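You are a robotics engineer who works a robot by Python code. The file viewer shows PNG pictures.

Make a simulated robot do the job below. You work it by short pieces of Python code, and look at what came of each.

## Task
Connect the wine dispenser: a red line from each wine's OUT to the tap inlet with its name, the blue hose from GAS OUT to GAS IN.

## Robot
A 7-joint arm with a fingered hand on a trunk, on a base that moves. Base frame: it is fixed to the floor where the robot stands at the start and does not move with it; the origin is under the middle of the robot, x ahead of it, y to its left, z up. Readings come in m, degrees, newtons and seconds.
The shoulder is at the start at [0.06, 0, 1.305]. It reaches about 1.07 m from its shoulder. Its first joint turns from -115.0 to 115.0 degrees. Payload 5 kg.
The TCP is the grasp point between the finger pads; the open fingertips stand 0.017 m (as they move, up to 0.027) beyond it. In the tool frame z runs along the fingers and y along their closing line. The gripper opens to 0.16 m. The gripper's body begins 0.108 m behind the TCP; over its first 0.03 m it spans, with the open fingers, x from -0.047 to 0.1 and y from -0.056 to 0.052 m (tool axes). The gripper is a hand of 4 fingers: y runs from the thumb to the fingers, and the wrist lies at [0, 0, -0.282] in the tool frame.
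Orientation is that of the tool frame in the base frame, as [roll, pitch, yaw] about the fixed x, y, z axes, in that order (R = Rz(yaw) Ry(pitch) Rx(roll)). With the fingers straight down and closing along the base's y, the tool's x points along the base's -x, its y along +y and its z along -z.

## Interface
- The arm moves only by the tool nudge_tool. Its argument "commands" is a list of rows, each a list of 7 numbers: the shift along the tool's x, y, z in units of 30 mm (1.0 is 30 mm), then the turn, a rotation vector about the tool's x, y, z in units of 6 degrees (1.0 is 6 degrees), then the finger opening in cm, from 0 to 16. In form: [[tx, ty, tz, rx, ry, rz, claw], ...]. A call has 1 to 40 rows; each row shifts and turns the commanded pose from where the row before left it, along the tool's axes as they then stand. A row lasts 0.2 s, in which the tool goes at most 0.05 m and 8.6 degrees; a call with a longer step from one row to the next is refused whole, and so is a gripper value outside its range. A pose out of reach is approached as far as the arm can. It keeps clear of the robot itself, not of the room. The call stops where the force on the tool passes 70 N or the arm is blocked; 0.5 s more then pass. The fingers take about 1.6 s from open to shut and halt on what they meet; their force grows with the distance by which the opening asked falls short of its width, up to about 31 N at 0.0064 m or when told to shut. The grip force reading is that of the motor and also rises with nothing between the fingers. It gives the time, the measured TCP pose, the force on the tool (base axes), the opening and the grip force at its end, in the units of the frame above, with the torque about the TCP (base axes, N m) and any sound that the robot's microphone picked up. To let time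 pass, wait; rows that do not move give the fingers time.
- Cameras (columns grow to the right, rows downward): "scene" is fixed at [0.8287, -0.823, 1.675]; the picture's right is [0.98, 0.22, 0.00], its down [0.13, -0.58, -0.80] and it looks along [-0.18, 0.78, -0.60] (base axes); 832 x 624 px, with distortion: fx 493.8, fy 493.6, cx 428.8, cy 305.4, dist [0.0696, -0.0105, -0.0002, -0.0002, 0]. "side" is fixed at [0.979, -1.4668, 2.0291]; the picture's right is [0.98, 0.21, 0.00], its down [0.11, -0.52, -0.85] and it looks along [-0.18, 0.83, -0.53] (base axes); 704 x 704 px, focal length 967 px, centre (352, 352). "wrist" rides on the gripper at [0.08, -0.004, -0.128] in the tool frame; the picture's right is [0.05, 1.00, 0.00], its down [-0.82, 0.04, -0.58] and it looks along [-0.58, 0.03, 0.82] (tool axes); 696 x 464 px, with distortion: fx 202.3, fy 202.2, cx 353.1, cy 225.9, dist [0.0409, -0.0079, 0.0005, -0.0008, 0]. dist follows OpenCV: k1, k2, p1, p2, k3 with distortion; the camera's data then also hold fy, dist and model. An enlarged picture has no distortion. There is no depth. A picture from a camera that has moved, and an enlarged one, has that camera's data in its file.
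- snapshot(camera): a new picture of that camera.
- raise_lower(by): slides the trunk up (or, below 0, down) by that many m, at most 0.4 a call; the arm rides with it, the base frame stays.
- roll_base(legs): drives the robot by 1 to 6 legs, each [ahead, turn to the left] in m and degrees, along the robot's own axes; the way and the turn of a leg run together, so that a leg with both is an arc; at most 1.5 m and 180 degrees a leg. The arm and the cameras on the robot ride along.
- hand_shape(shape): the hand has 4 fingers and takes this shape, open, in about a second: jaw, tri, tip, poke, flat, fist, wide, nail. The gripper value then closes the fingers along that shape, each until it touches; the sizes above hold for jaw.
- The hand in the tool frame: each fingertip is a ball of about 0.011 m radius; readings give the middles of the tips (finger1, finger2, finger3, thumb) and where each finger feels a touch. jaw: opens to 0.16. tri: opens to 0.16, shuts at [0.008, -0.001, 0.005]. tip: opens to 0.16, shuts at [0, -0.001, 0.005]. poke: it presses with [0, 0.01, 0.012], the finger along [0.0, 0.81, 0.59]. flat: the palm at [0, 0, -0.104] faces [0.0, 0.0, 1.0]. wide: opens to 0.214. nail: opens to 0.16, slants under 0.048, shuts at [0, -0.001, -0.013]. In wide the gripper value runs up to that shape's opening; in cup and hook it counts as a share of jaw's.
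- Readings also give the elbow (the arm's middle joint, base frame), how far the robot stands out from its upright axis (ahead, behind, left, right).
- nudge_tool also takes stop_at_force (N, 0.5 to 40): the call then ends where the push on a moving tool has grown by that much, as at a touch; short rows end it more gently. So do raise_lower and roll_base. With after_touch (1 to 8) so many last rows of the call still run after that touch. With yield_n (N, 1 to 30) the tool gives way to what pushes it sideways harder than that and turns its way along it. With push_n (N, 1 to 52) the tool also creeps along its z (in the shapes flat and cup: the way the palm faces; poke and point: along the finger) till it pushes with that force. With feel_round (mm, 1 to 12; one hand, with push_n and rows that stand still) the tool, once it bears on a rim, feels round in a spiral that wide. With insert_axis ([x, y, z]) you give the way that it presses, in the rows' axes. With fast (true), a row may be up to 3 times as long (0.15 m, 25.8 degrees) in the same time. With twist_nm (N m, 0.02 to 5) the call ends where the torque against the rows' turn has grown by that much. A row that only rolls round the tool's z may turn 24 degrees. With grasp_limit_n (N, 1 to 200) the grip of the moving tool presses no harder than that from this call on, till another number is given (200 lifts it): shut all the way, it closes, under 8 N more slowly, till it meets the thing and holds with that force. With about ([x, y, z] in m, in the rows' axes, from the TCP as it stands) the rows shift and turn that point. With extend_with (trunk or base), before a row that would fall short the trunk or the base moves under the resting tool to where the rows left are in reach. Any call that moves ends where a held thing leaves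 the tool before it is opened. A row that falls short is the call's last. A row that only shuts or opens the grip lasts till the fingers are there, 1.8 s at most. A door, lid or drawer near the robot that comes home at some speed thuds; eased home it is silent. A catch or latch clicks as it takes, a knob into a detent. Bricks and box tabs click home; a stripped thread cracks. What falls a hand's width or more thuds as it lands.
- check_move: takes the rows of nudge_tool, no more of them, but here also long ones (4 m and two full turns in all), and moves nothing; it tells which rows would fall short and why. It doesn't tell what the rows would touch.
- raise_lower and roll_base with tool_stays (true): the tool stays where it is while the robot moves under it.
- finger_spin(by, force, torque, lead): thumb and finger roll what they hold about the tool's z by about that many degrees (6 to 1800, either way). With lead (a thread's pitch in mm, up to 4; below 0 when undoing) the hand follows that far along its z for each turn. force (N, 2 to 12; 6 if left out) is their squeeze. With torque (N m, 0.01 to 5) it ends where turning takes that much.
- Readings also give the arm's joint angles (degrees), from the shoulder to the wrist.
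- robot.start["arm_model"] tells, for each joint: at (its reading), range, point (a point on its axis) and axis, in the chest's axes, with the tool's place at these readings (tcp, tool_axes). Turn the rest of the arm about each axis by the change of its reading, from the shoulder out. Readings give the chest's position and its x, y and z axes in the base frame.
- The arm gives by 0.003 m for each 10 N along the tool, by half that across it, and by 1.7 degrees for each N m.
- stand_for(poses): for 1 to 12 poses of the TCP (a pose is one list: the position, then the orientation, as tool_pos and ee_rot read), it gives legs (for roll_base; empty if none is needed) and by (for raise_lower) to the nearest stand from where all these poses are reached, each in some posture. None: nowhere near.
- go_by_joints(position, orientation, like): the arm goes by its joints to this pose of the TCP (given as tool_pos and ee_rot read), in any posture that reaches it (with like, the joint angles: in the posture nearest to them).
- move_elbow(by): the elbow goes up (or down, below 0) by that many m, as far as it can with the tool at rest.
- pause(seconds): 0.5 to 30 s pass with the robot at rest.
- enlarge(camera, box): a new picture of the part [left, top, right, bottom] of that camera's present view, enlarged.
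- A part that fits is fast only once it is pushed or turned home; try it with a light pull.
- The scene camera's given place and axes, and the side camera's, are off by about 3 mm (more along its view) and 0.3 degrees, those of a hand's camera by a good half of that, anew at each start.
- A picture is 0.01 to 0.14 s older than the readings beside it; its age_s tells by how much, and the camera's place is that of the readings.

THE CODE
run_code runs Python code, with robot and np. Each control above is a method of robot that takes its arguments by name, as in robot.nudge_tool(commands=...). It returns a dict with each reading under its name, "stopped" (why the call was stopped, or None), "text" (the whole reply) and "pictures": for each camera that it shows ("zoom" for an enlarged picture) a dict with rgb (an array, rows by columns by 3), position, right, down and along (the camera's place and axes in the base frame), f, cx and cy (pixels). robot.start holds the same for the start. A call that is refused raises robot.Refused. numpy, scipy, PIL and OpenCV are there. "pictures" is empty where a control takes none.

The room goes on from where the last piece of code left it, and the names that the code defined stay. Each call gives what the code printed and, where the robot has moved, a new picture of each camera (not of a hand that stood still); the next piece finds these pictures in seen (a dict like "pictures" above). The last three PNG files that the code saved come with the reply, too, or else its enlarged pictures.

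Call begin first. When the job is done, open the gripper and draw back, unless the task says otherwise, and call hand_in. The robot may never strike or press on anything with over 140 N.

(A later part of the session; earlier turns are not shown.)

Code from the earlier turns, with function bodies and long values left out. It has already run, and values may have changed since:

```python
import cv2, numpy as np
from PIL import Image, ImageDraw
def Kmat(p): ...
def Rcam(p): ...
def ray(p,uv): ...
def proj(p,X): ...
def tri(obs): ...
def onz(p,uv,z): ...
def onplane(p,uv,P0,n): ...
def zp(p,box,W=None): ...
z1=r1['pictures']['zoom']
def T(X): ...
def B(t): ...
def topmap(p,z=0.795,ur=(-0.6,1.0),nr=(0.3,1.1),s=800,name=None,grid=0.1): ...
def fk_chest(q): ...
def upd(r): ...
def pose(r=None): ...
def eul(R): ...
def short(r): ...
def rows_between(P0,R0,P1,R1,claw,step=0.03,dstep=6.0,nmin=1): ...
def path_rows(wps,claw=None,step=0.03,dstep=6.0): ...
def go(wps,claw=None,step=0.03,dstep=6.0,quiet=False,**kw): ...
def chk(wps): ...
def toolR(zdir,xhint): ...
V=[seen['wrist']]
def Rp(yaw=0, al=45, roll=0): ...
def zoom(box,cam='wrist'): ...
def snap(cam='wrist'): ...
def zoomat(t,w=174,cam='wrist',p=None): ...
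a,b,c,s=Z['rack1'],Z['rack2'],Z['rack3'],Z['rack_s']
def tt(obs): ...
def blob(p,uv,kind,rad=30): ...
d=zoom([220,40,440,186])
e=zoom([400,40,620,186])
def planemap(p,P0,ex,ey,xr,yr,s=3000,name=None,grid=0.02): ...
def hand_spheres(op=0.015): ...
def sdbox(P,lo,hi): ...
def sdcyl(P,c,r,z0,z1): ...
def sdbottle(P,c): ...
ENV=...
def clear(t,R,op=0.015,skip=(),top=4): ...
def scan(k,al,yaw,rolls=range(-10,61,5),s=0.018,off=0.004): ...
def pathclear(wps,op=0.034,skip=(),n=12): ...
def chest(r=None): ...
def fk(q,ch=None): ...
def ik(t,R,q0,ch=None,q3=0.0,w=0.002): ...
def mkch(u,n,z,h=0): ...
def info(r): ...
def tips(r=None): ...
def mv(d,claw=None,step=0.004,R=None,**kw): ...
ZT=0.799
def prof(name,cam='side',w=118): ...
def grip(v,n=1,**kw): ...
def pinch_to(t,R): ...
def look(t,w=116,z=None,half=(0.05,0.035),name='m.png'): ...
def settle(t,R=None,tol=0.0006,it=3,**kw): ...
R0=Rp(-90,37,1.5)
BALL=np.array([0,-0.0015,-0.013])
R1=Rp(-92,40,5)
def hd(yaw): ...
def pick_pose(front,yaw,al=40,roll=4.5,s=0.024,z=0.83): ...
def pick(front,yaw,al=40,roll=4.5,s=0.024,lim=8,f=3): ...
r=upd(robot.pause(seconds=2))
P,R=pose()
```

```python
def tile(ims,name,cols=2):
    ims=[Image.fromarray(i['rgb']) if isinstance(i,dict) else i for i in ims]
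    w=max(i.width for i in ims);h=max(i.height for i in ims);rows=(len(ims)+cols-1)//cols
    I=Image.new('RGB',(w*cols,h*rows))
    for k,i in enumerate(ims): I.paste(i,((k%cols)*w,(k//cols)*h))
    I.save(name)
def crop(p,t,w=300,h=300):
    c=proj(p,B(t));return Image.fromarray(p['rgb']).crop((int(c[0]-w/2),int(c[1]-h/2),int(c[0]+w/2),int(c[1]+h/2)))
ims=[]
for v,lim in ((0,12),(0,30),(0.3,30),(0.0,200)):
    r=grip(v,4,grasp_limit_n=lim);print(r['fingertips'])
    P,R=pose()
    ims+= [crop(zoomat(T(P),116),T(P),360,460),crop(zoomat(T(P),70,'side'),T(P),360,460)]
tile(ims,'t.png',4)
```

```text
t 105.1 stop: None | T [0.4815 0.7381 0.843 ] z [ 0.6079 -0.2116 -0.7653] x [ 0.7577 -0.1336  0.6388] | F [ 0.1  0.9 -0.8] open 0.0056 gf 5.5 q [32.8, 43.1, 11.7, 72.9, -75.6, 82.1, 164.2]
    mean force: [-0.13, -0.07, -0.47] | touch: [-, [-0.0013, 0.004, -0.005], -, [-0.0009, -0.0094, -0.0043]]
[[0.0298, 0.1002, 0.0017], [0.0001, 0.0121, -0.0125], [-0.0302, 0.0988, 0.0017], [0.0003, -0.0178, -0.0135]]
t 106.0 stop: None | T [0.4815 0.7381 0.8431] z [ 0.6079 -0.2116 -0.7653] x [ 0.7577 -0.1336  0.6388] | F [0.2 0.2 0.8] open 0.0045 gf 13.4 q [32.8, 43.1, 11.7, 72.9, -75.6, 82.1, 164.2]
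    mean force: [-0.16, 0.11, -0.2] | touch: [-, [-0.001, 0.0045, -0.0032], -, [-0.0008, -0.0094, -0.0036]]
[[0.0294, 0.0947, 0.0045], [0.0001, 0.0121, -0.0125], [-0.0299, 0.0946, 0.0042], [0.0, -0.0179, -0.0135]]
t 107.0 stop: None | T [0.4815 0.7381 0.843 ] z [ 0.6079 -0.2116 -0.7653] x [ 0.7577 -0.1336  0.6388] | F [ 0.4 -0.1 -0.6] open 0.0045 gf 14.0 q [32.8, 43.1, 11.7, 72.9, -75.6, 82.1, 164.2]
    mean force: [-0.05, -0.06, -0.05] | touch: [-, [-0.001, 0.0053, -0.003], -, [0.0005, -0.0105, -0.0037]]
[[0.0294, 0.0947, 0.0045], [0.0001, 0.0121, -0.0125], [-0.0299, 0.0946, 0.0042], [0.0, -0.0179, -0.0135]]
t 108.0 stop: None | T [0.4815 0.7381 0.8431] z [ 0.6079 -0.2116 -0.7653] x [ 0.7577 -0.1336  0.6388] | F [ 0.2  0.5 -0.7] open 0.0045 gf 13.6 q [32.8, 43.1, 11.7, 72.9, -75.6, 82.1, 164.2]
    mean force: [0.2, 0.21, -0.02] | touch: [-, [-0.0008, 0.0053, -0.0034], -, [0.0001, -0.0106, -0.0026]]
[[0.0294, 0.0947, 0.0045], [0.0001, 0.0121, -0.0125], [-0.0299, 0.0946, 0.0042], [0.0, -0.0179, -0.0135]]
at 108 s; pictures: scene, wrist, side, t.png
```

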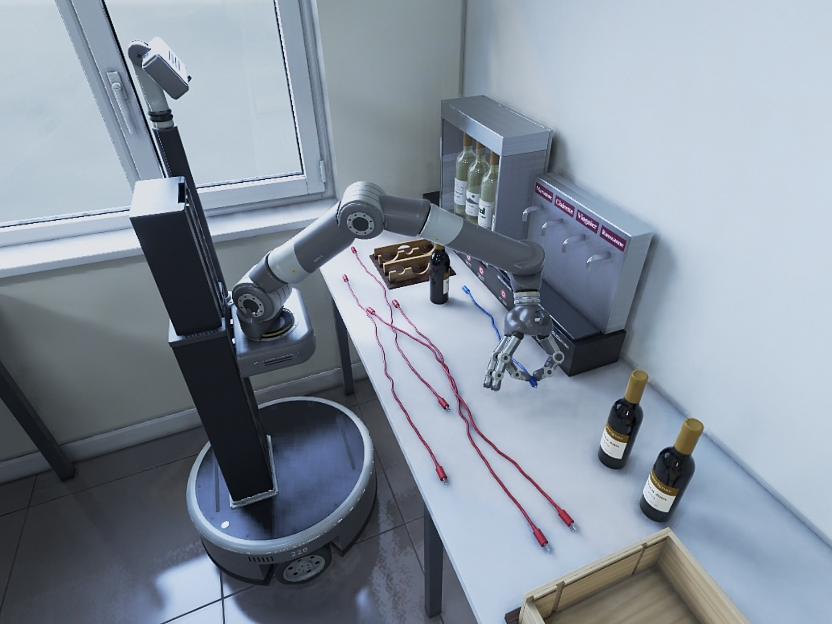

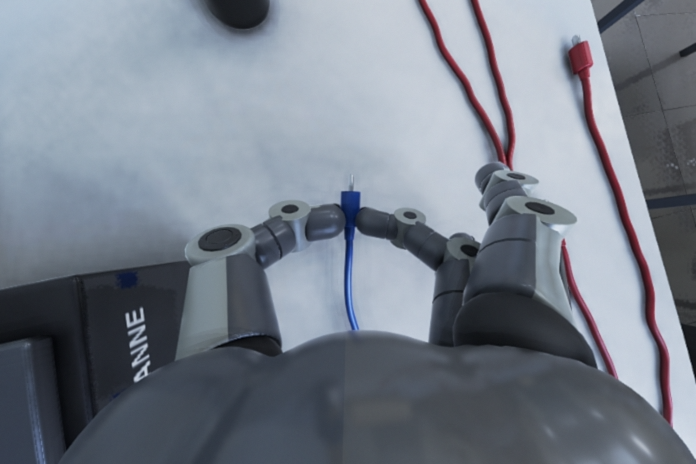

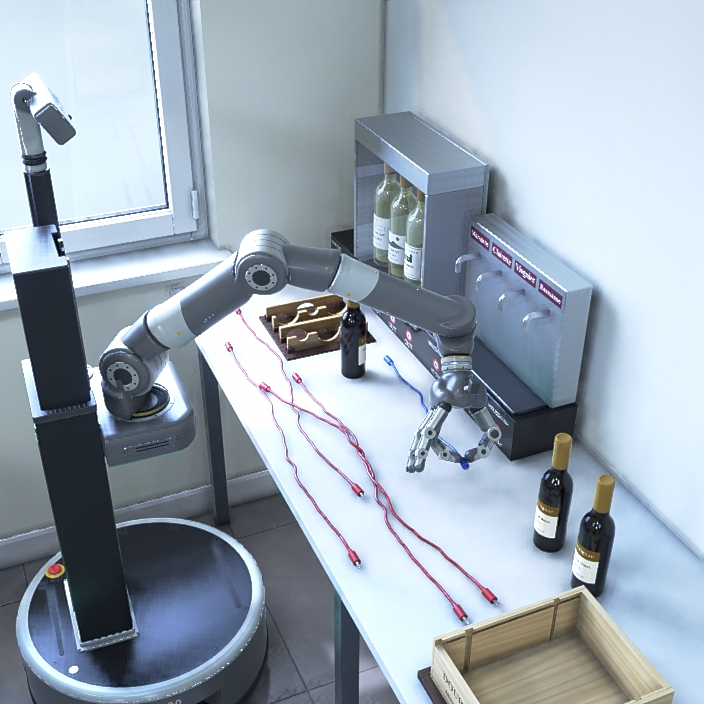

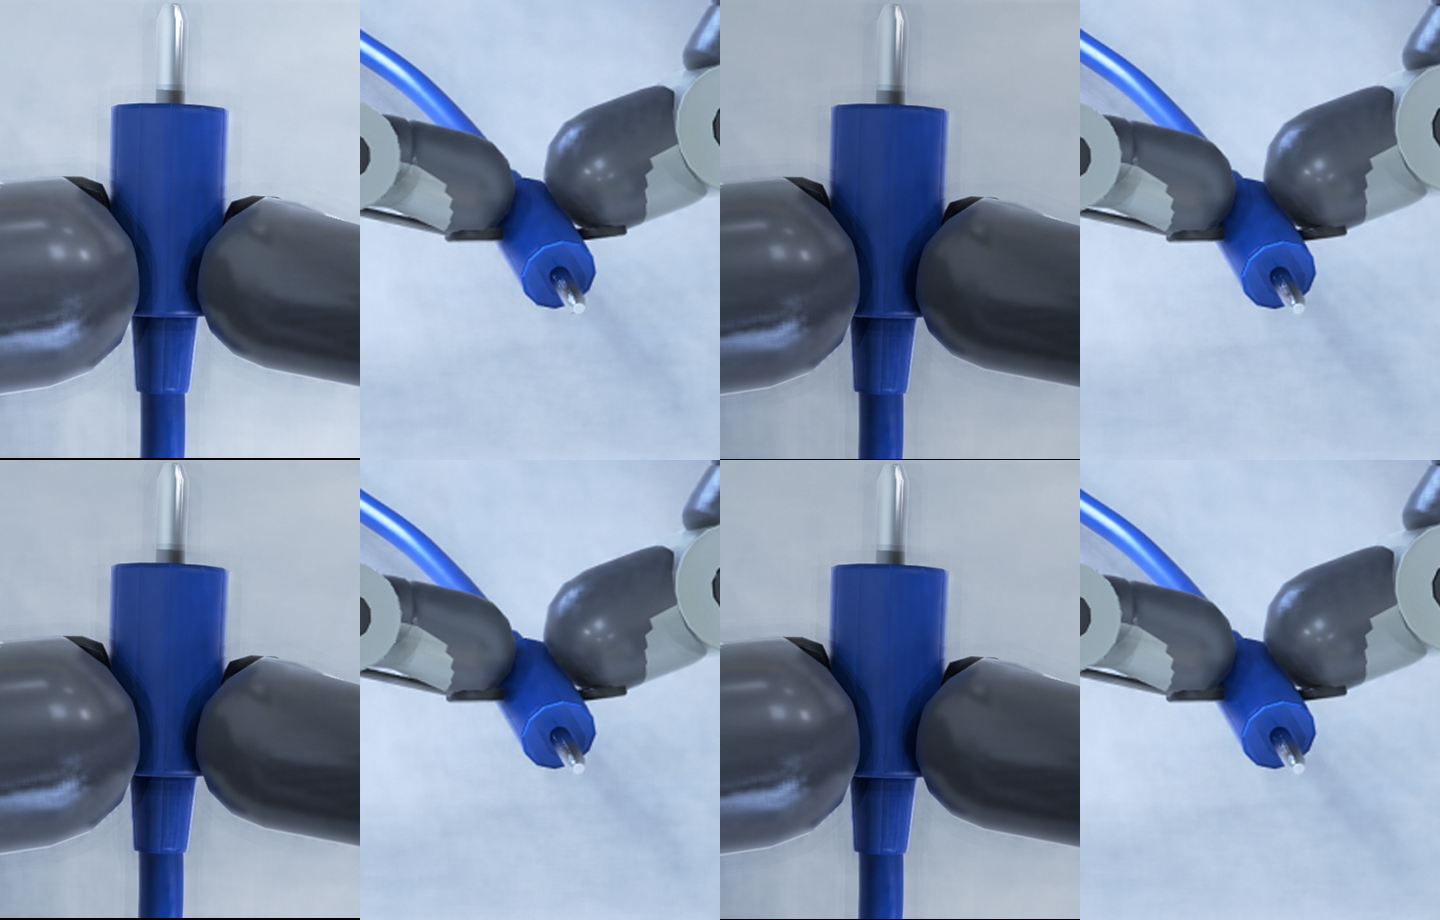

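```python
WBOX=[293,160,409,237]
def wz(): return zoom(WBOX)
def sz(w=60,cam='side',d=(0,0,0)):
    P,R=pose();return zoomat(T(P)+np.array(d),w,cam)
H0=dict(w=wz(),s=sz(),pose=pose())
r=go([([0.42,0.70,0.92],Rp(-95,42,3)),([0.33,0.66,0.99],Rp(-90,45,0))],step=0.02);info(r)
H1=dict(w=wz(),pose=pose())
r=upd(robot.raise_lower(by=0.34));short(r);info(r)
H2=dict(w=wz(),pose=pose())
tile([H0['w'],H1['w'],H2['w']],'t.png',2)
```

```text
t 111.1 stop: None | T [0.3289 0.6618 0.9887] z [ 0.7083 -0.0022 -0.7059] x [ 0.7058 -0.0074  0.7083] | F [-0.1 -1.3  0.2] open 0.0045 gf 14.0 q [30.3, 8.8, 18.4, 105.6, -74.3, 76.6, 168.2]
    touch: [-, [-0.0001, 0.0043, -0.0026], -, [0.0007, -0.0095, -0.0028]]
   elbow [0.0447 0.2966 1.3105] chest [0.0041 0.1479 0.9349] head [0.1229, 0.0833, 33.6]
t 115.8 stop: None | T [0.329  0.6624 1.3272] z [ 0.7083 -0.0039 -0.7059] x [ 0.7058 -0.0074  0.7083] | F [-0.2 -0.4 -0.2] open 0.0037 gf 14.1 q [31.0, 8.9, 19.1, 105.6, -74.5, 76.7, 168.2]
    touch: [-, [-0.0009, 0.006, -0.0024], -, [-0.001, -0.0103, -0.0007]]
   elbow [0.0476 0.2955 1.6509] chest [0.0041 0.1479 1.2746] head [0.1229, 0.0833, 33.6]
at 116 s; pictures: scene, wrist, side, t.png
```

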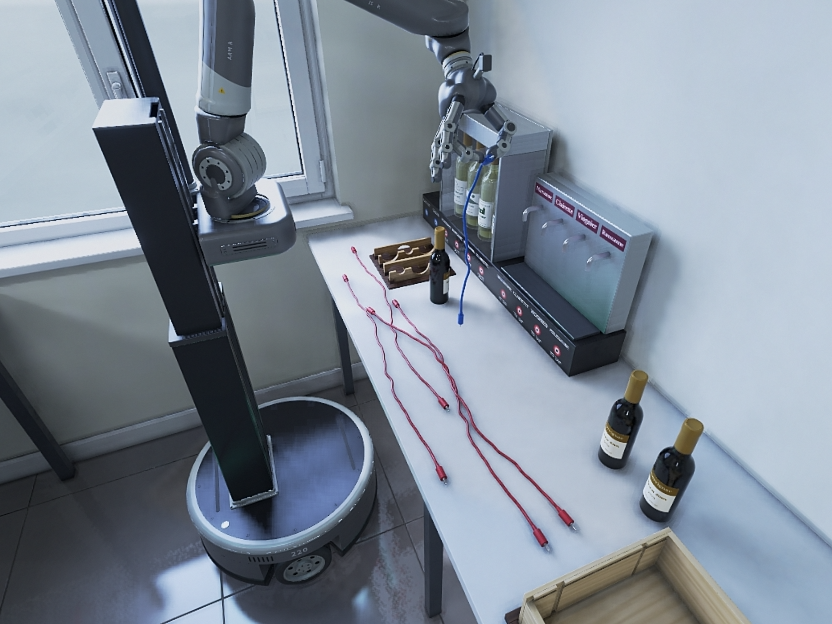

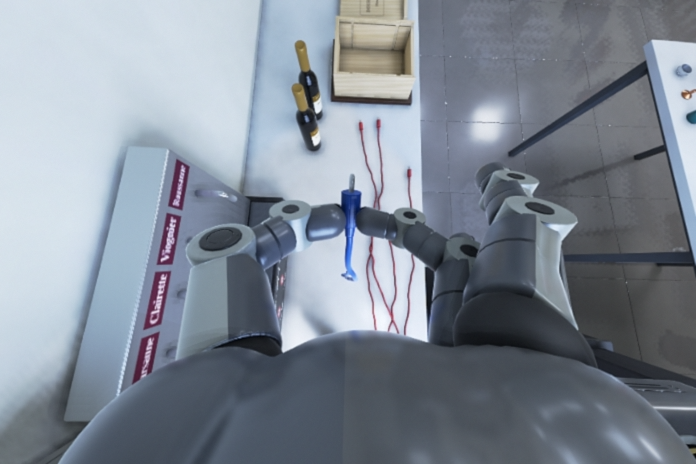

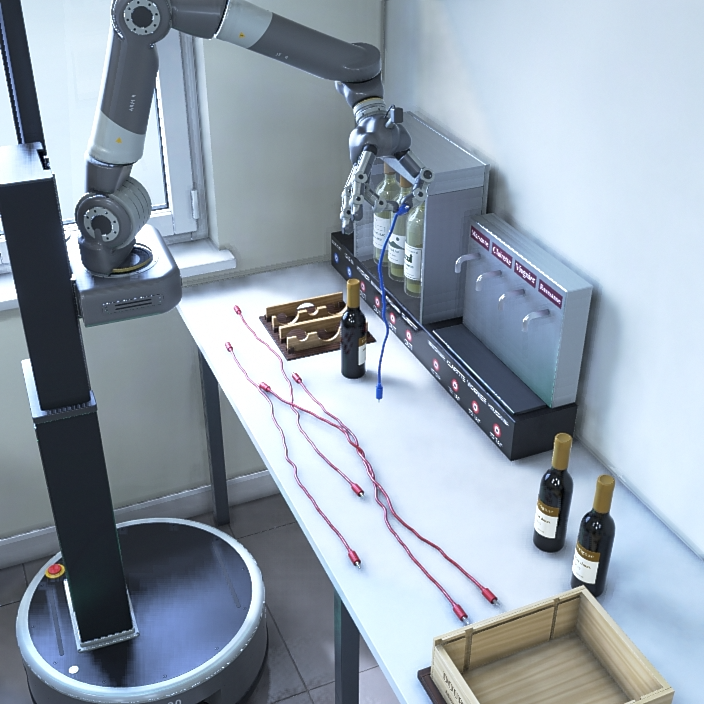

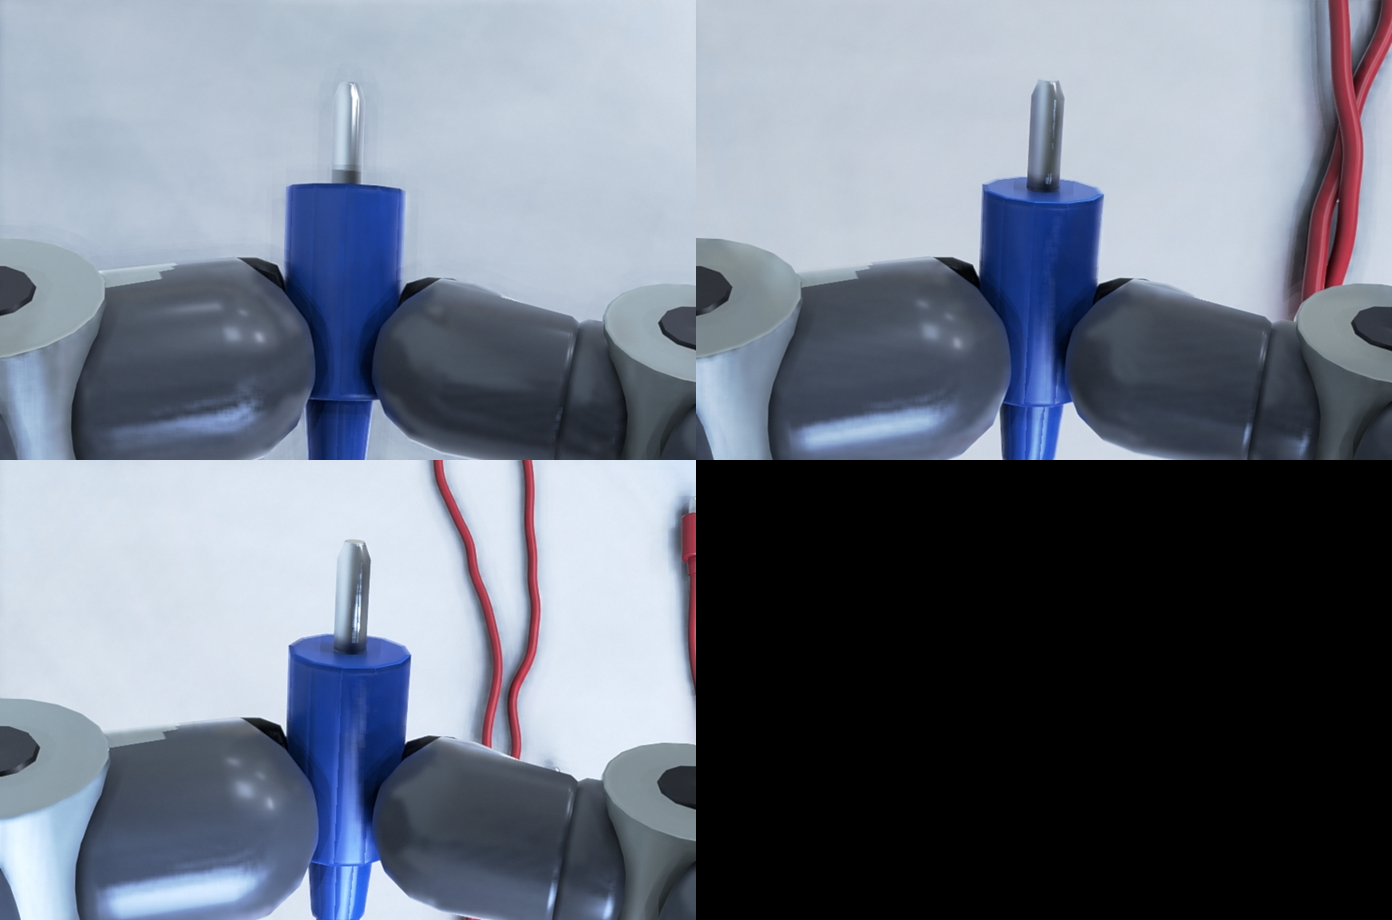

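```python
wps=[([0.28,0.78,1.38],Rp(-45,42,0)),([0.1,0.83,1.39],Rp(0,40,0)),([-0.2,0.82,1.39],Rp(10,40,0)),([-0.36,0.72,1.39],Rp(20,40,0))]
pathclear(wps);chk(wps)
```

```text
clear [(211.1, 'wallB', 'thumb'), (119.9, 'cab', 'thumb'), (113.8, 'cab', 'f2'), (114.8, 'cab', 'f2')]
every row is in reach
fingertips at the last pose, as now bent (base frame): [[0.469, 0.676, 1.408], [0.382, 0.696, 1.4], [0.443, 0.638, 1.369], [0.357, 0.712, 1.402]]
at 116 s; pictures: scene, wrist, side
```

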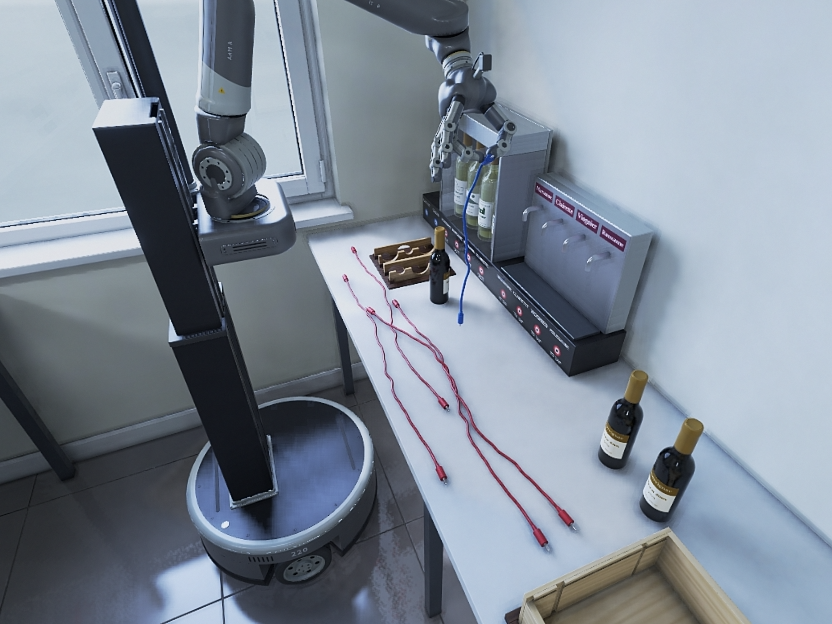

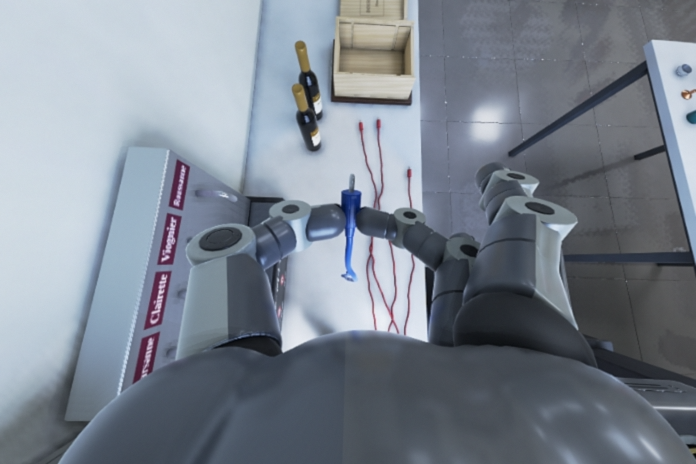

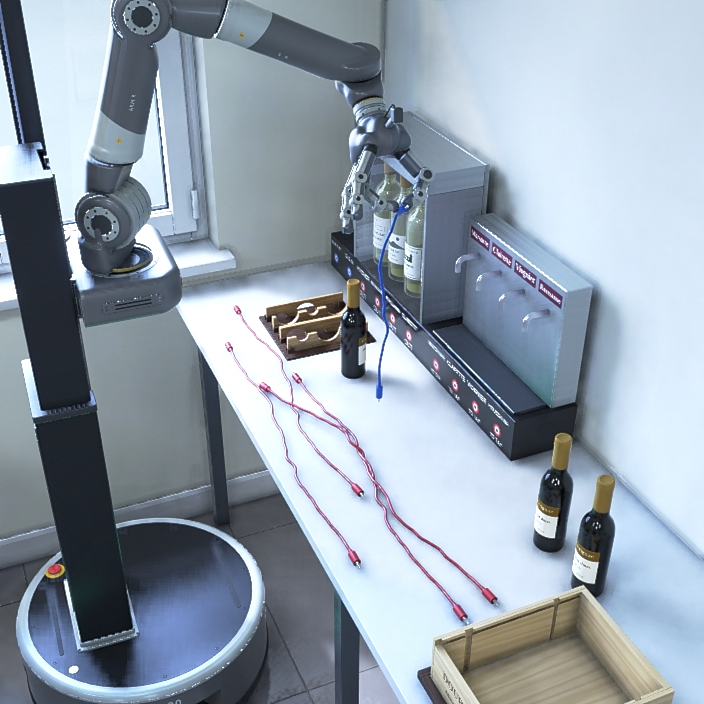

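```python
print(tt([(seen['side'],(379,400)),(seen['scene'],(461,323)),(seen['wrist'],(349,277))]))
wps=[([0.28,0.78,1.38],Rp(-45,42,0)),([0.15,0.86,1.40],Rp(0,40,0)),([-0.15,0.86,1.40],Rp(8,40,0)),([-0.36,0.76,1.39],Rp(15,40,0))]
r=go(wps,step=0.015,dstep=3);info(r)
H3=wz()
```

```text
(array([0.2498, 0.6611, 0.8669]), [0.0027, 0.0069, 0.0064])
t 131.1 stop: None | T [-0.3591  0.7555  1.3928] z [-0.1693  0.6187 -0.7672] x [-0.2024  0.74    0.6414] | F [ 0.5  0.9 -0.1] open 0.0036 gf 14.2 q [-3.5, 11.5, 44.7, 93.4, -50.8, 54.7, 121.4]
    touch: [-, [-0.0011, 0.005, -0.0022], -, [-0.0001, -0.0104, -0.001]]
   elbow [-0.0271  0.313   1.6501] chest [0.0038 0.1482 1.2744] head [0.1229, 0.0833, 33.6]
at 131 s; pictures: scene, wrist, side, 170_zoom.png
```

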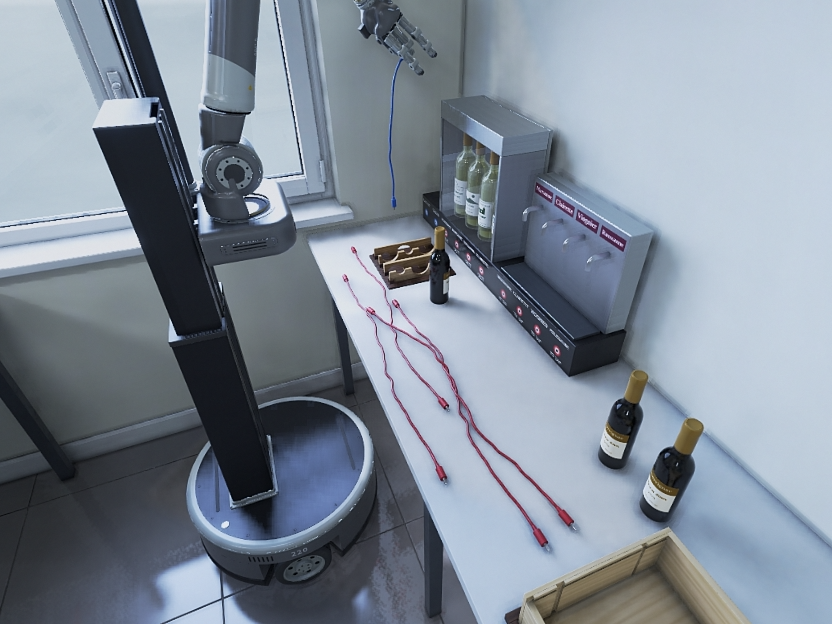

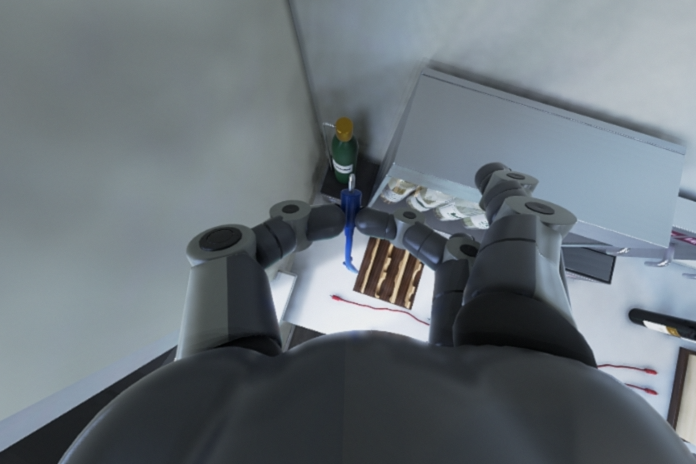

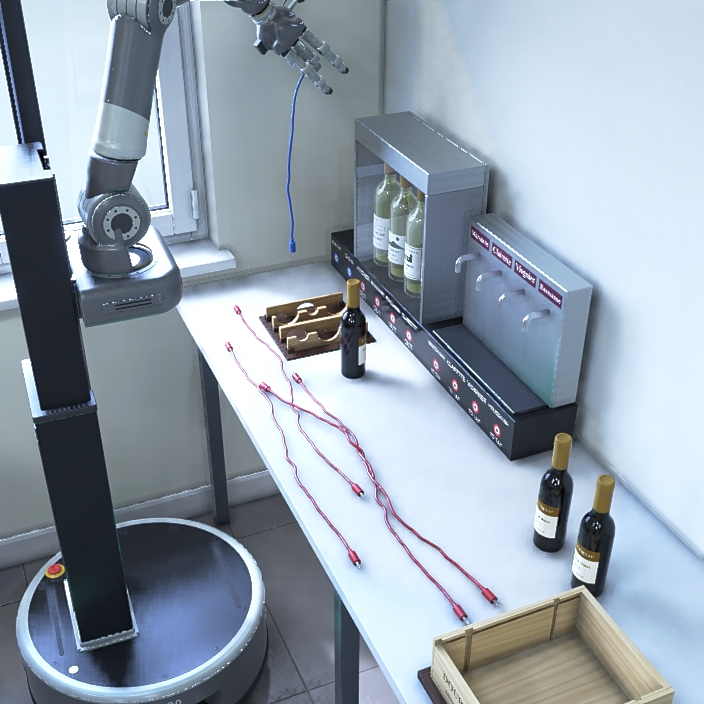

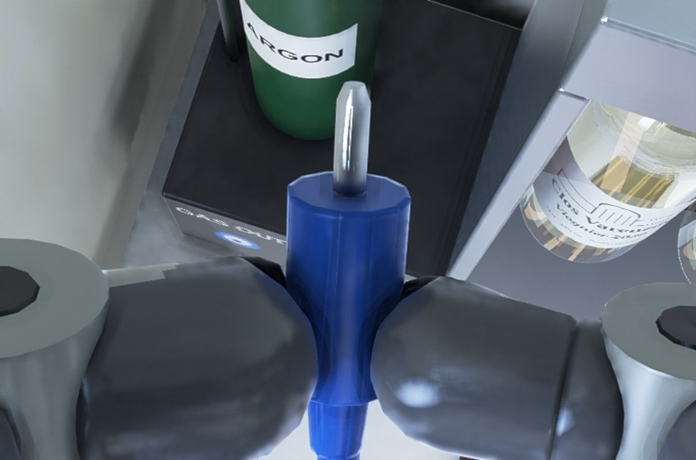

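```python
for i,p in enumerate(V): print(i,T(p['position']))
pw=V[4]
print('table left edge',T(onz(pw,(215,110),ZT)),T(onz(pw,(219,220),ZT)),T(onz(d,(48,152),ZT)))
ps=zoom([170,230,270,330],'side');pw2=zoom([230,230,346,307])
Image.fromarray(pw['rgb']).crop((130,0,400,340)).resize((810,1020),Image.BICUBIC).save('a.png')
tile([ps,pw2],'b.png')
```

```text
0 [0.2379 0.3891 1.5057]
1 [0.2384 0.6981 1.5076]
2 [0.2379 0.7001 1.3086]
3 [-0.1839  0.7441  1.182 ]
4 [-0.2835  0.6664  1.1809]
5 [0.4126 0.5179 1.2499]
6 [0.3716 0.6187 1.2124]
table left edge [-0.5188  0.8216  0.799 ] [-0.5174  0.6312  0.799 ] [-0.4859  0.8594  0.799 ]
at 132 s; pictures: a.png, b.png
```

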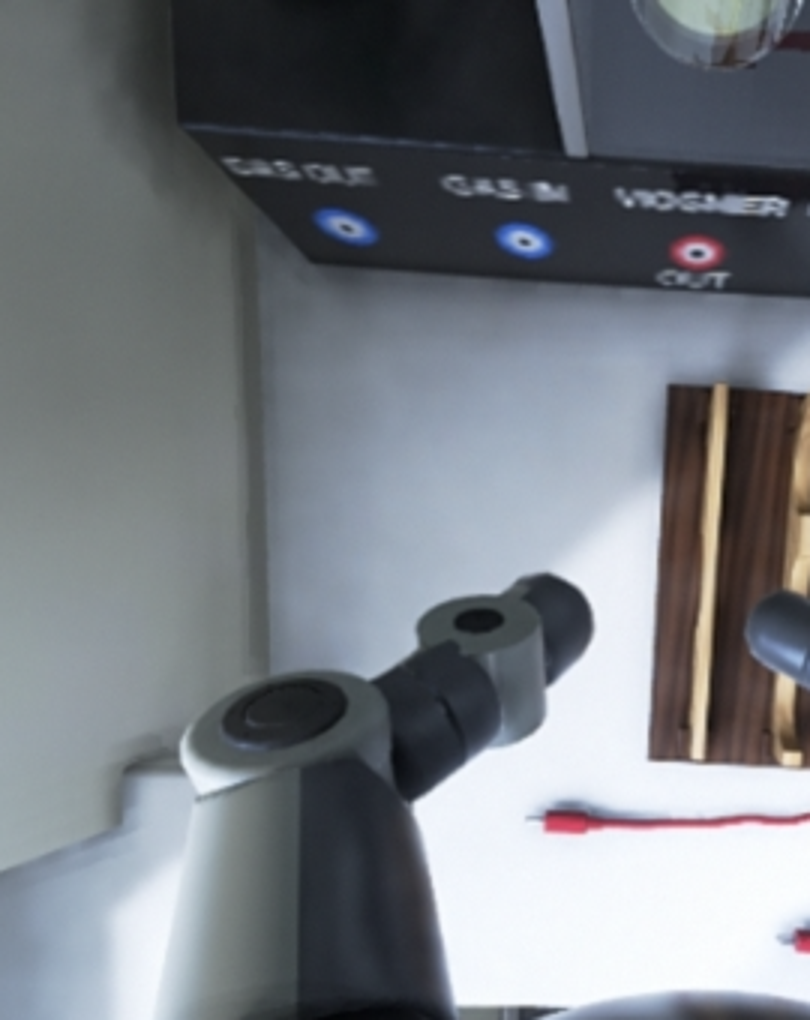

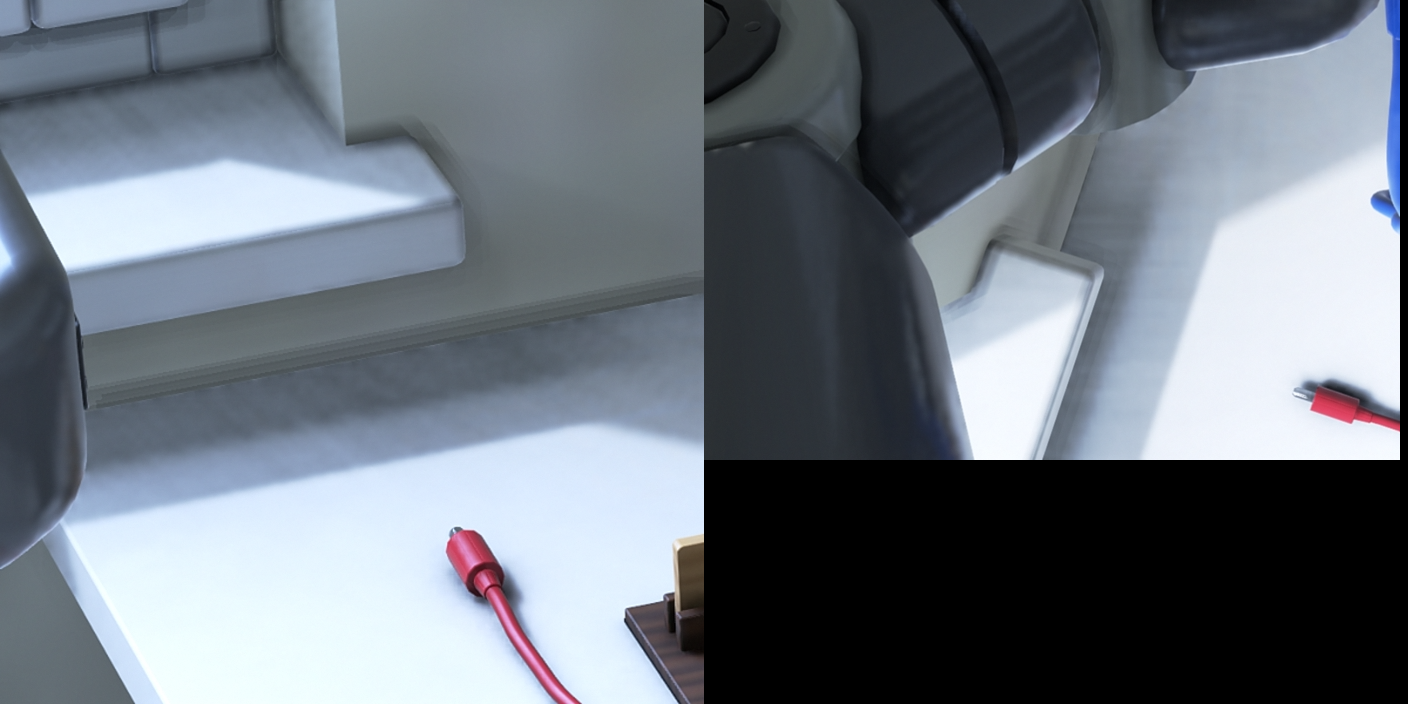

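```python
print('sill outer corner',tt([(ps,(458,198)),(pw2,(1097-704,272))]))
print('sill wall corner',tt([(ps,(410,137)),(pw2,(997-704,247))]))
print('wall/window corner',tt([(ps,(346,144)),(pw2,(980-704,290))]), tt([(pw,(130+120/3,822/3)),(pw2,(980-704,290)),(ps,(346,144))]))
print('base top-left corner',tt([(pw,(130+180/3,126/3)),(H3,(163,195))]),tt([(pw,(130+180/3,126/3)),(H3,(163,195)),(z1,(57,116))]))
print('cab bottom-left',tt([(pw,(130+568/3,154/3)),(z1,(173,237)),(a,(108,209))]))
print('cab bottom-right',tt([(z1,(503,577)),(e,(668,88))]))
```

```text
sill outer corner (array([-0.48  ,  0.5799,  0.8761]), [0.0046, 0.0046])
sill wall corner (array([-0.5344,  0.5773,  0.8777]), [0.0041, 0.0041])
wall/window corner (array([-0.5356,  0.5529,  0.8785]), [0.0048, 0.0048]) (array([-0.537 ,  0.5542,  0.8779]), [0.0025, 0.0044, 0.0056])
base top-left corner (array([-0.4869,  0.8601,  0.894 ]), [0.0001, 0.0001]) (array([-0.4863,  0.8575,  0.8967]), [0.0016, 0.002, 0.0032])
cab bottom-left (array([-0.3248,  0.858 ,  0.8973]), [0.003, 0.0044, 0.0048])
cab bottom-right (array([0.052 , 0.8586, 0.8973]), [0.0035, 0.0035])
at 132 s; pictures: none, as the robot has not moved
```

```python
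ENV['wallL']=lambda P:sdbox(P,[-.8,.55,0],[-.535,1.1,2.5])
ENV['sill']=lambda P:sdbox(P,[-.8,-1,.85],[-.478,.582,.88])
ENV['window']=lambda P:P[:,0]+.6
ENV['panel']=lambda P:sdbox(P,[-.487,.86,.79],[.467,1.02,.896])
ENV['cab']=lambda P:sdbox(P,[-.326,.86,.89],[.052,1.02,1.265])
ENV['gas']=lambda P:sdcyl(P,[-.42,.94],.04,.89,1.2)
ENV['plate']=lambda P:sdbox(P,[-.288,.57,.79],[-.061,.808,.806])
SHAPE={'s':'nail','sq':True}
def hand_spheres(op=0.015):
    S=[];nm=[]
    def chain(pts,rs,name):
        for i in range(len(pts)-1):
            for f in np.linspace(0,1,6):
                S.append(list(np.array(pts[i])*(1-f)+np.array(pts[i+1])*f)+[rs[i]*(1-f)+rs[i+1]*f]);nm.append(name)
    if SHAPE['s']=='tip':
        d=(op-0.034)/2
        chain([(0,-0.030-d,0.004),(0,-0.040-d*.85,-0.016),(0,-0.063-d*.55,-0.05),(0,-0.038,-0.1)],[.011,.015,.017,.017],'thumb')
        chain([(0,0.028+d,0.006),(0,0.046+d*.85,-0.009),(0,0.058+d*.55,-0.049),(0,0.036,-0.104)],[.011,.013,.014,.014],'f2')
    else:
        d=(op-0.03)/2
        chain([(0,-0.0283-d,-0.014),(0,-0.053-d,-0.019),(0,-0.072-d*.65,-0.056),(0,-0.038,-0.1)],[.011,.015,.016,.017],'thumb')
        chain([(0,0.025+d,-0.012),(0,0.049+d,-0.019),(0,0.068+d*.65,-0.055),(0,0.036,-0.104)],[.011,.013,.014,.014],'f2')
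    for x,n_ in((.03,'f1'),(-.03,'f3')):
        if SHAPE['sq']: chain([(x,0.0947,0.0045),(x,0.081,-0.014),(x,0.065,-0.051),(x,0.036,-0.104)],[.011,.013,.014,.014],n_)
        else: chain([(x,0.124,-0.0145),(x,0.104,-0.027),(x,0.077,-0.058),(x,0.036,-0.104)],[.011,.013,.014,.014],n_)
    for x in(-.018,.018):
        for y in(-.026,0,.026):
            for z in(-.128,-.145): S.append([x,y,z,.031]);nm.append('palm')
    chain([(0,0,-.17),(0,0,-.21),(0,0,-.24),(0,0,-.285)],[.031,.031,.038,.05],'wrist')
    chain([(-.056,0,-.128),(-.056,0,-.148)],[.014,.014],'box')
    chain([(.05,0,-.138),(.088,-.002,-.138)],[.008,.018],'cam')
    return np.array(S),nm
r=go([([-0.33,0.62,1.36],Rp(50,40,0))],step=0.015,dstep=3);info(r)
r=upd(robot.raise_lower(by=-0.2,tool_stays=True));short(r);info(r)
wps=[([-0.30,0.505,1.31],Rp(75,40,0)),([-0.30,0.505,1.268],Rp(75,40,0)),([-0.38,0.51,1.21],Rp(70,40,0)),([-0.44,0.55,1.11],Rp(45,40,0)),([-0.44,0.64,1.0],Rp(15,40,0)),([-0.438,0.72,0.90],Rp(5,40,3))]
pathclear(wps,0.005);chk(wps)
```

```text
t 134.4 stop: None | T [-0.3319  0.6197  1.3606] z [-0.493   0.4145 -0.7649] x [-0.5868  0.4907  0.6441] | F [ 0.2  1.  -0.3] open 0.0034 gf 13.6 q [-1.5, -12.2, 29.3, 118.6, 20.1, 43.1, 40.1]
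    touch: [-, [-0.0006, 0.0057, -0.002], -, [0.0002, -0.0102, -0.0007]]
   elbow [-0.0139  0.1592  1.6583] chest [0.0038 0.1477 1.2744] head [0.1229, 0.0833, 33.6]
t 137.9 stop: None | T [-0.3321  0.62    1.3606] z [-0.4928  0.4127 -0.766 ] x [-0.586   0.4934  0.6428] | F [-0.1  0.3 -0.3] open 0.0034 gf 14.5 q [3.8, -11.3, 31.4, 88.4, 1.1, 76.2, 43.0]
    touch: [-, [-0.0014, 0.0047, -0.0017], -, [-0.0002, -0.0097, -0.001]]
   elbow [-0.0197  0.1653  1.4597] chest [0.0037 0.1491 1.0762] head [0.1229, 0.0833, 33.6]
clear [(171.2, 'wallL', 'thumb'), (223.5, 'wallL', 'f1'), (152.1, 'wallL', 'f1'), (68.7, 'wallL', 'thumb'), (26.6, 'wallL', 'thumb'), (18.4, 'wallL', 'thumb')]
would fall short: row 2, 3, 4 (row 2: joint 2 at its end (1 is at the shoulder); short by 0.045 m and 8.0 degrees; another posture of the arm reaches the last pose; with extend_with the robot looks for a place from which the rows are in reach)
fingertips at the last pose, as now bent (base frame): [[0.414, 0.72, 0.92], [0.335, 0.761, 0.909], [0.38, 0.688, 0.882], [0.316, 0.782, 0.909]]
at 138 s; pictures: scene, wrist, side
```

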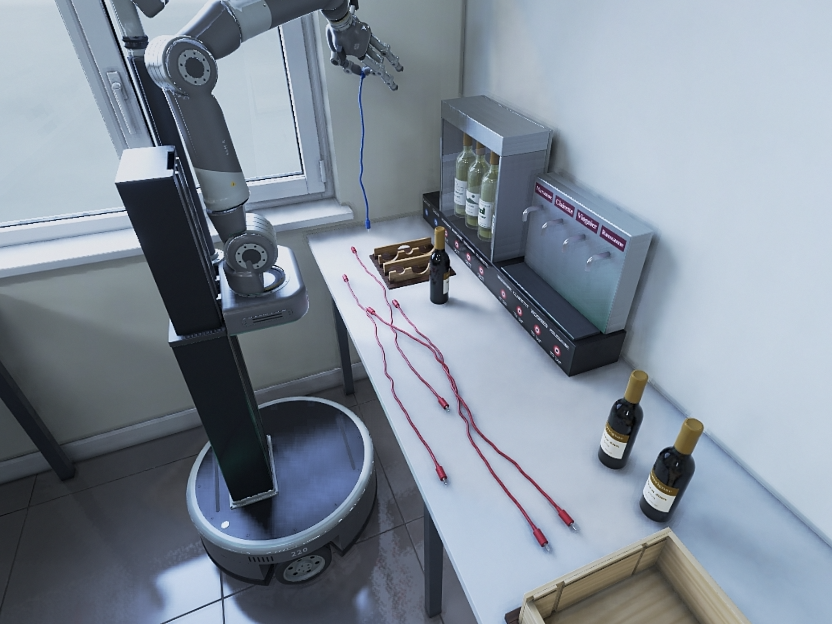

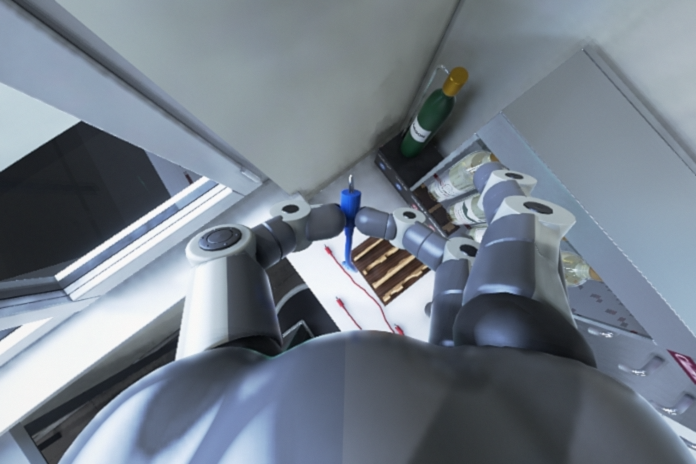

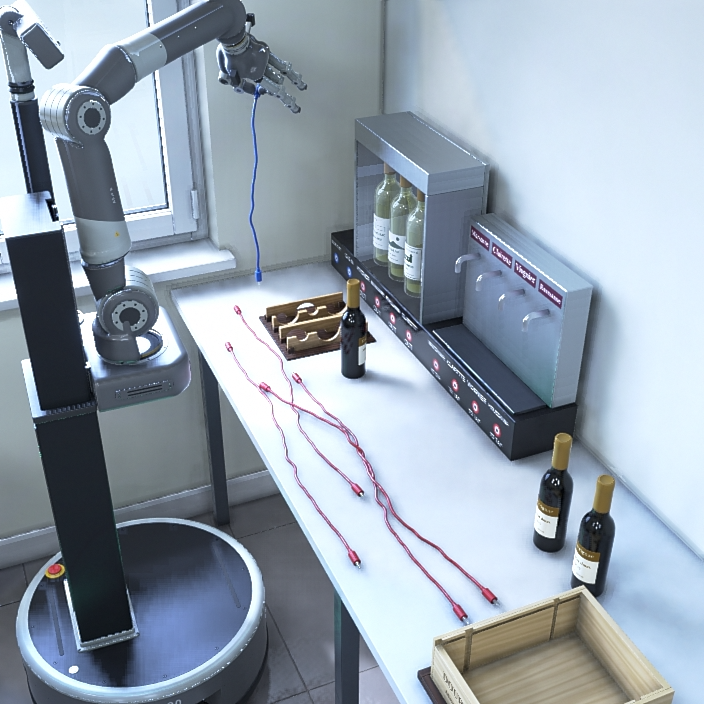

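```python
r=upd(robot.roll_base(legs=[[-0.13,0]],tool_stays=True));short(r);info(r)
wps=[([-0.31,0.525,1.31],Rp(70,36,0)),([-0.31,0.525,1.268],Rp(70,36,0)),([-0.38,0.515,1.21],Rp(70,38,0)),([-0.44,0.55,1.11],Rp(45,40,0)),([-0.44,0.64,1.0],Rp(15,40,0)),([-0.438,0.72,0.90],Rp(5,40,3))]
c=chk(wps)
if 'every row' in c['text']:
    r=go(wps[:3],step=0.012,dstep=3);info(r)
```

```text
t 141.1 stop: None | T [-0.3319  0.6163  1.3602] z [-0.4935  0.4118 -0.766 ] x [-0.5868  0.4924  0.6428] | F [0.2 0.3 0.6] open 0.0034 gf 13.7 q [1.4, 9.2, 33.2, 69.8, -11.8, 77.0, 45.3]
    touch: [-, [-0.0018, 0.0053, -0.0018], -, [-0.0013, -0.0097, -0.0011]]
   elbow [-0.0164  0.1693  1.4524] chest [-0.0004  0.0149  1.0761] head [0.0126, 0.0079, 33.5]
every row is in reach
fingertips at the last pose, as now bent (base frame): [[0.413, 0.72, 0.92], [0.334, 0.761, 0.909], [0.378, 0.688, 0.882], [0.314, 0.782, 0.909]]
t 146.0 stop: None | T [-0.3786  0.5144  1.21  ] z [-0.58    0.2067 -0.788 ] x [-0.74    0.2708  0.6157] | F [ 0.9  0.  -0.5] open 0.0034 gf 14.2 q [3.6, 1.1, 35.4, 99.2, 12.2, 62.1, 21.2]
    touch: [-, [-0.0002, 0.0048, -0.0016], -, [-0.0011, -0.0097, -0.0009]]
   elbow [-0.0153  0.1155  1.4629] chest [-0.0004  0.0151  1.0761] head [0.0127, 0.008, 33.5]
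at 146 s; pictures: scene, wrist, side
```

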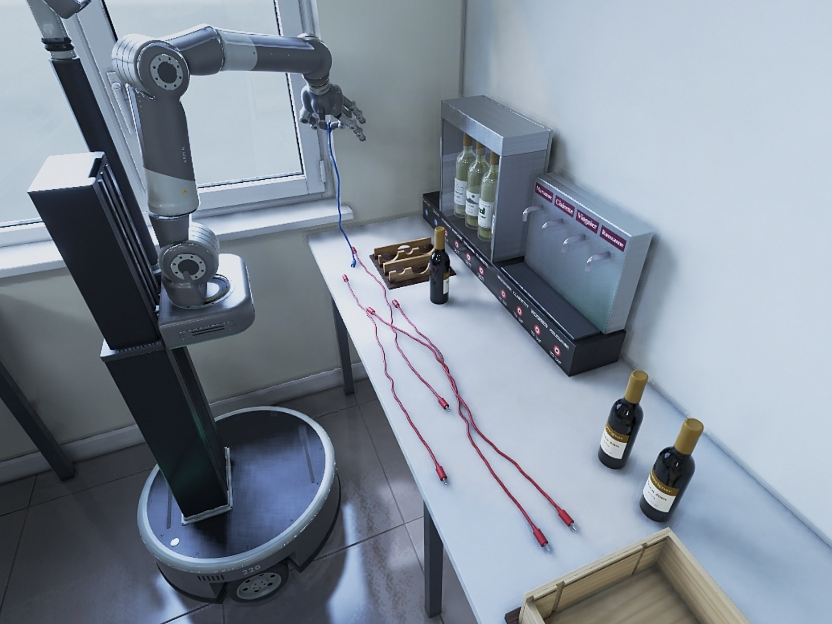

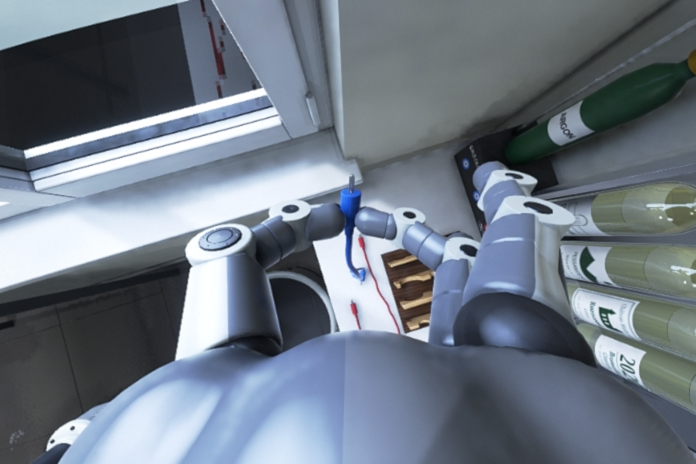

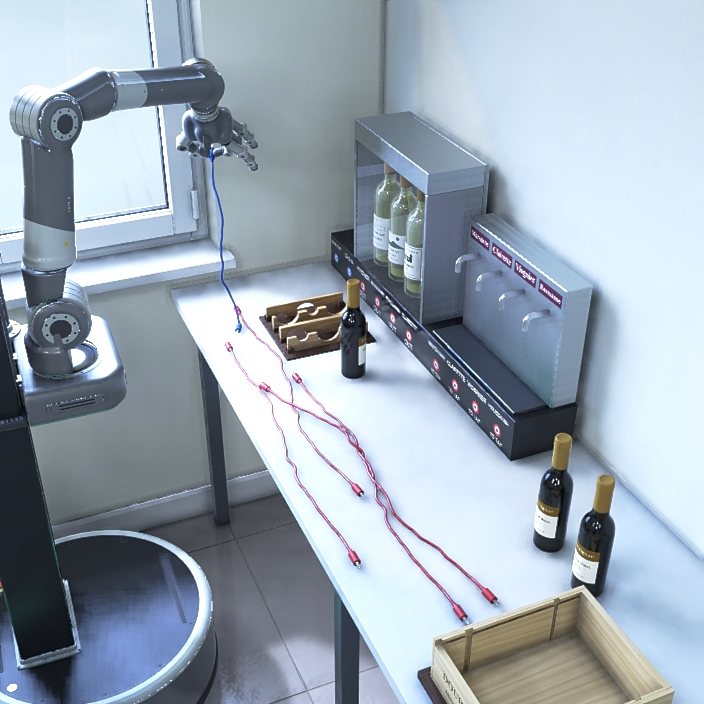

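```python
r=go([([-0.44,0.53,1.13],Rp(55,40,0))],step=0.012,dstep=3)
r=upd(robot.raise_lower(by=-0.13,tool_stays=True));short(r);info(r)
wps=[([-0.445,0.62,1.01],Rp(20,40,0)),([-0.438,0.71,0.90],Rp(5,40,3))]
pathclear(wps,0.005);c=chk(wps)
if 'every row' in c['text']:
    r=go(wps,step=0.012,dstep=3);info(r)
H4=wz()
```

```text
t 151.3 stop: None | T [-0.4434  0.5297  1.1293] z [-0.5202  0.3707 -0.7694] x [-0.6303  0.4413  0.6388] | F [ 0.2  0.4 -0.2] open 0.0034 gf 13.8 q [-8.3, 7.6, 36.4, 105.7, -0.5, 34.3, 61.7]
    touch: [-, [-0.0005, 0.0052, -0.0022], -, [-0.0023, -0.0096, -0.0017]]
t 153.6 stop: None | T [-0.4427  0.5302  1.1301] z [-0.5202  0.3707 -0.7694] x [-0.6303  0.4413  0.6388] | F [-0.3  0.4 -0.6] open 0.0034 gf 14.3 q [-7.5, 4.8, 36.9, 89.7, -7.5, 55.9, 58.8]
    touch: [-, [-0.0011, 0.0042, -0.0026], -, [-0.0023, -0.0101, -0.0016]]
   elbow [-0.0261  0.1364  1.3308] chest [0.0007 0.015  0.9474] head [0.0127, 0.008, 33.5]
clear [(26.3, 'wallL', 'thumb'), (18.4, 'wallL', 'thumb')]
every row is in reach
fingertips at the last pose, as now bent (base frame): [[0.404, 0.716, 0.92], [0.326, 0.757, 0.909], [0.37, 0.684, 0.882], [0.306, 0.778, 0.909]]
t 159.0 stop: None | T [-0.4399  0.7129  0.9003] z [-0.0197  0.6483 -0.7612] x [-0.0969  0.7565  0.6468] | F [-0.6 -0.   0.1] open 0.0034 gf 14.0 q [-36.9, 35.8, 12.8, 78.9, -64.4, 52.2, 144.5]
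    touch: [-, [-0.0011, 0.0049, -0.0019], -, [-0.0024, -0.0094, -0.0014]]
   elbow [-0.153   0.2808  1.2378] chest [0.0001 0.0141 0.9462] head [0.0127, 0.008, 33.5]
at 159 s; pictures: scene, wrist, side, 186_zoom.png
```

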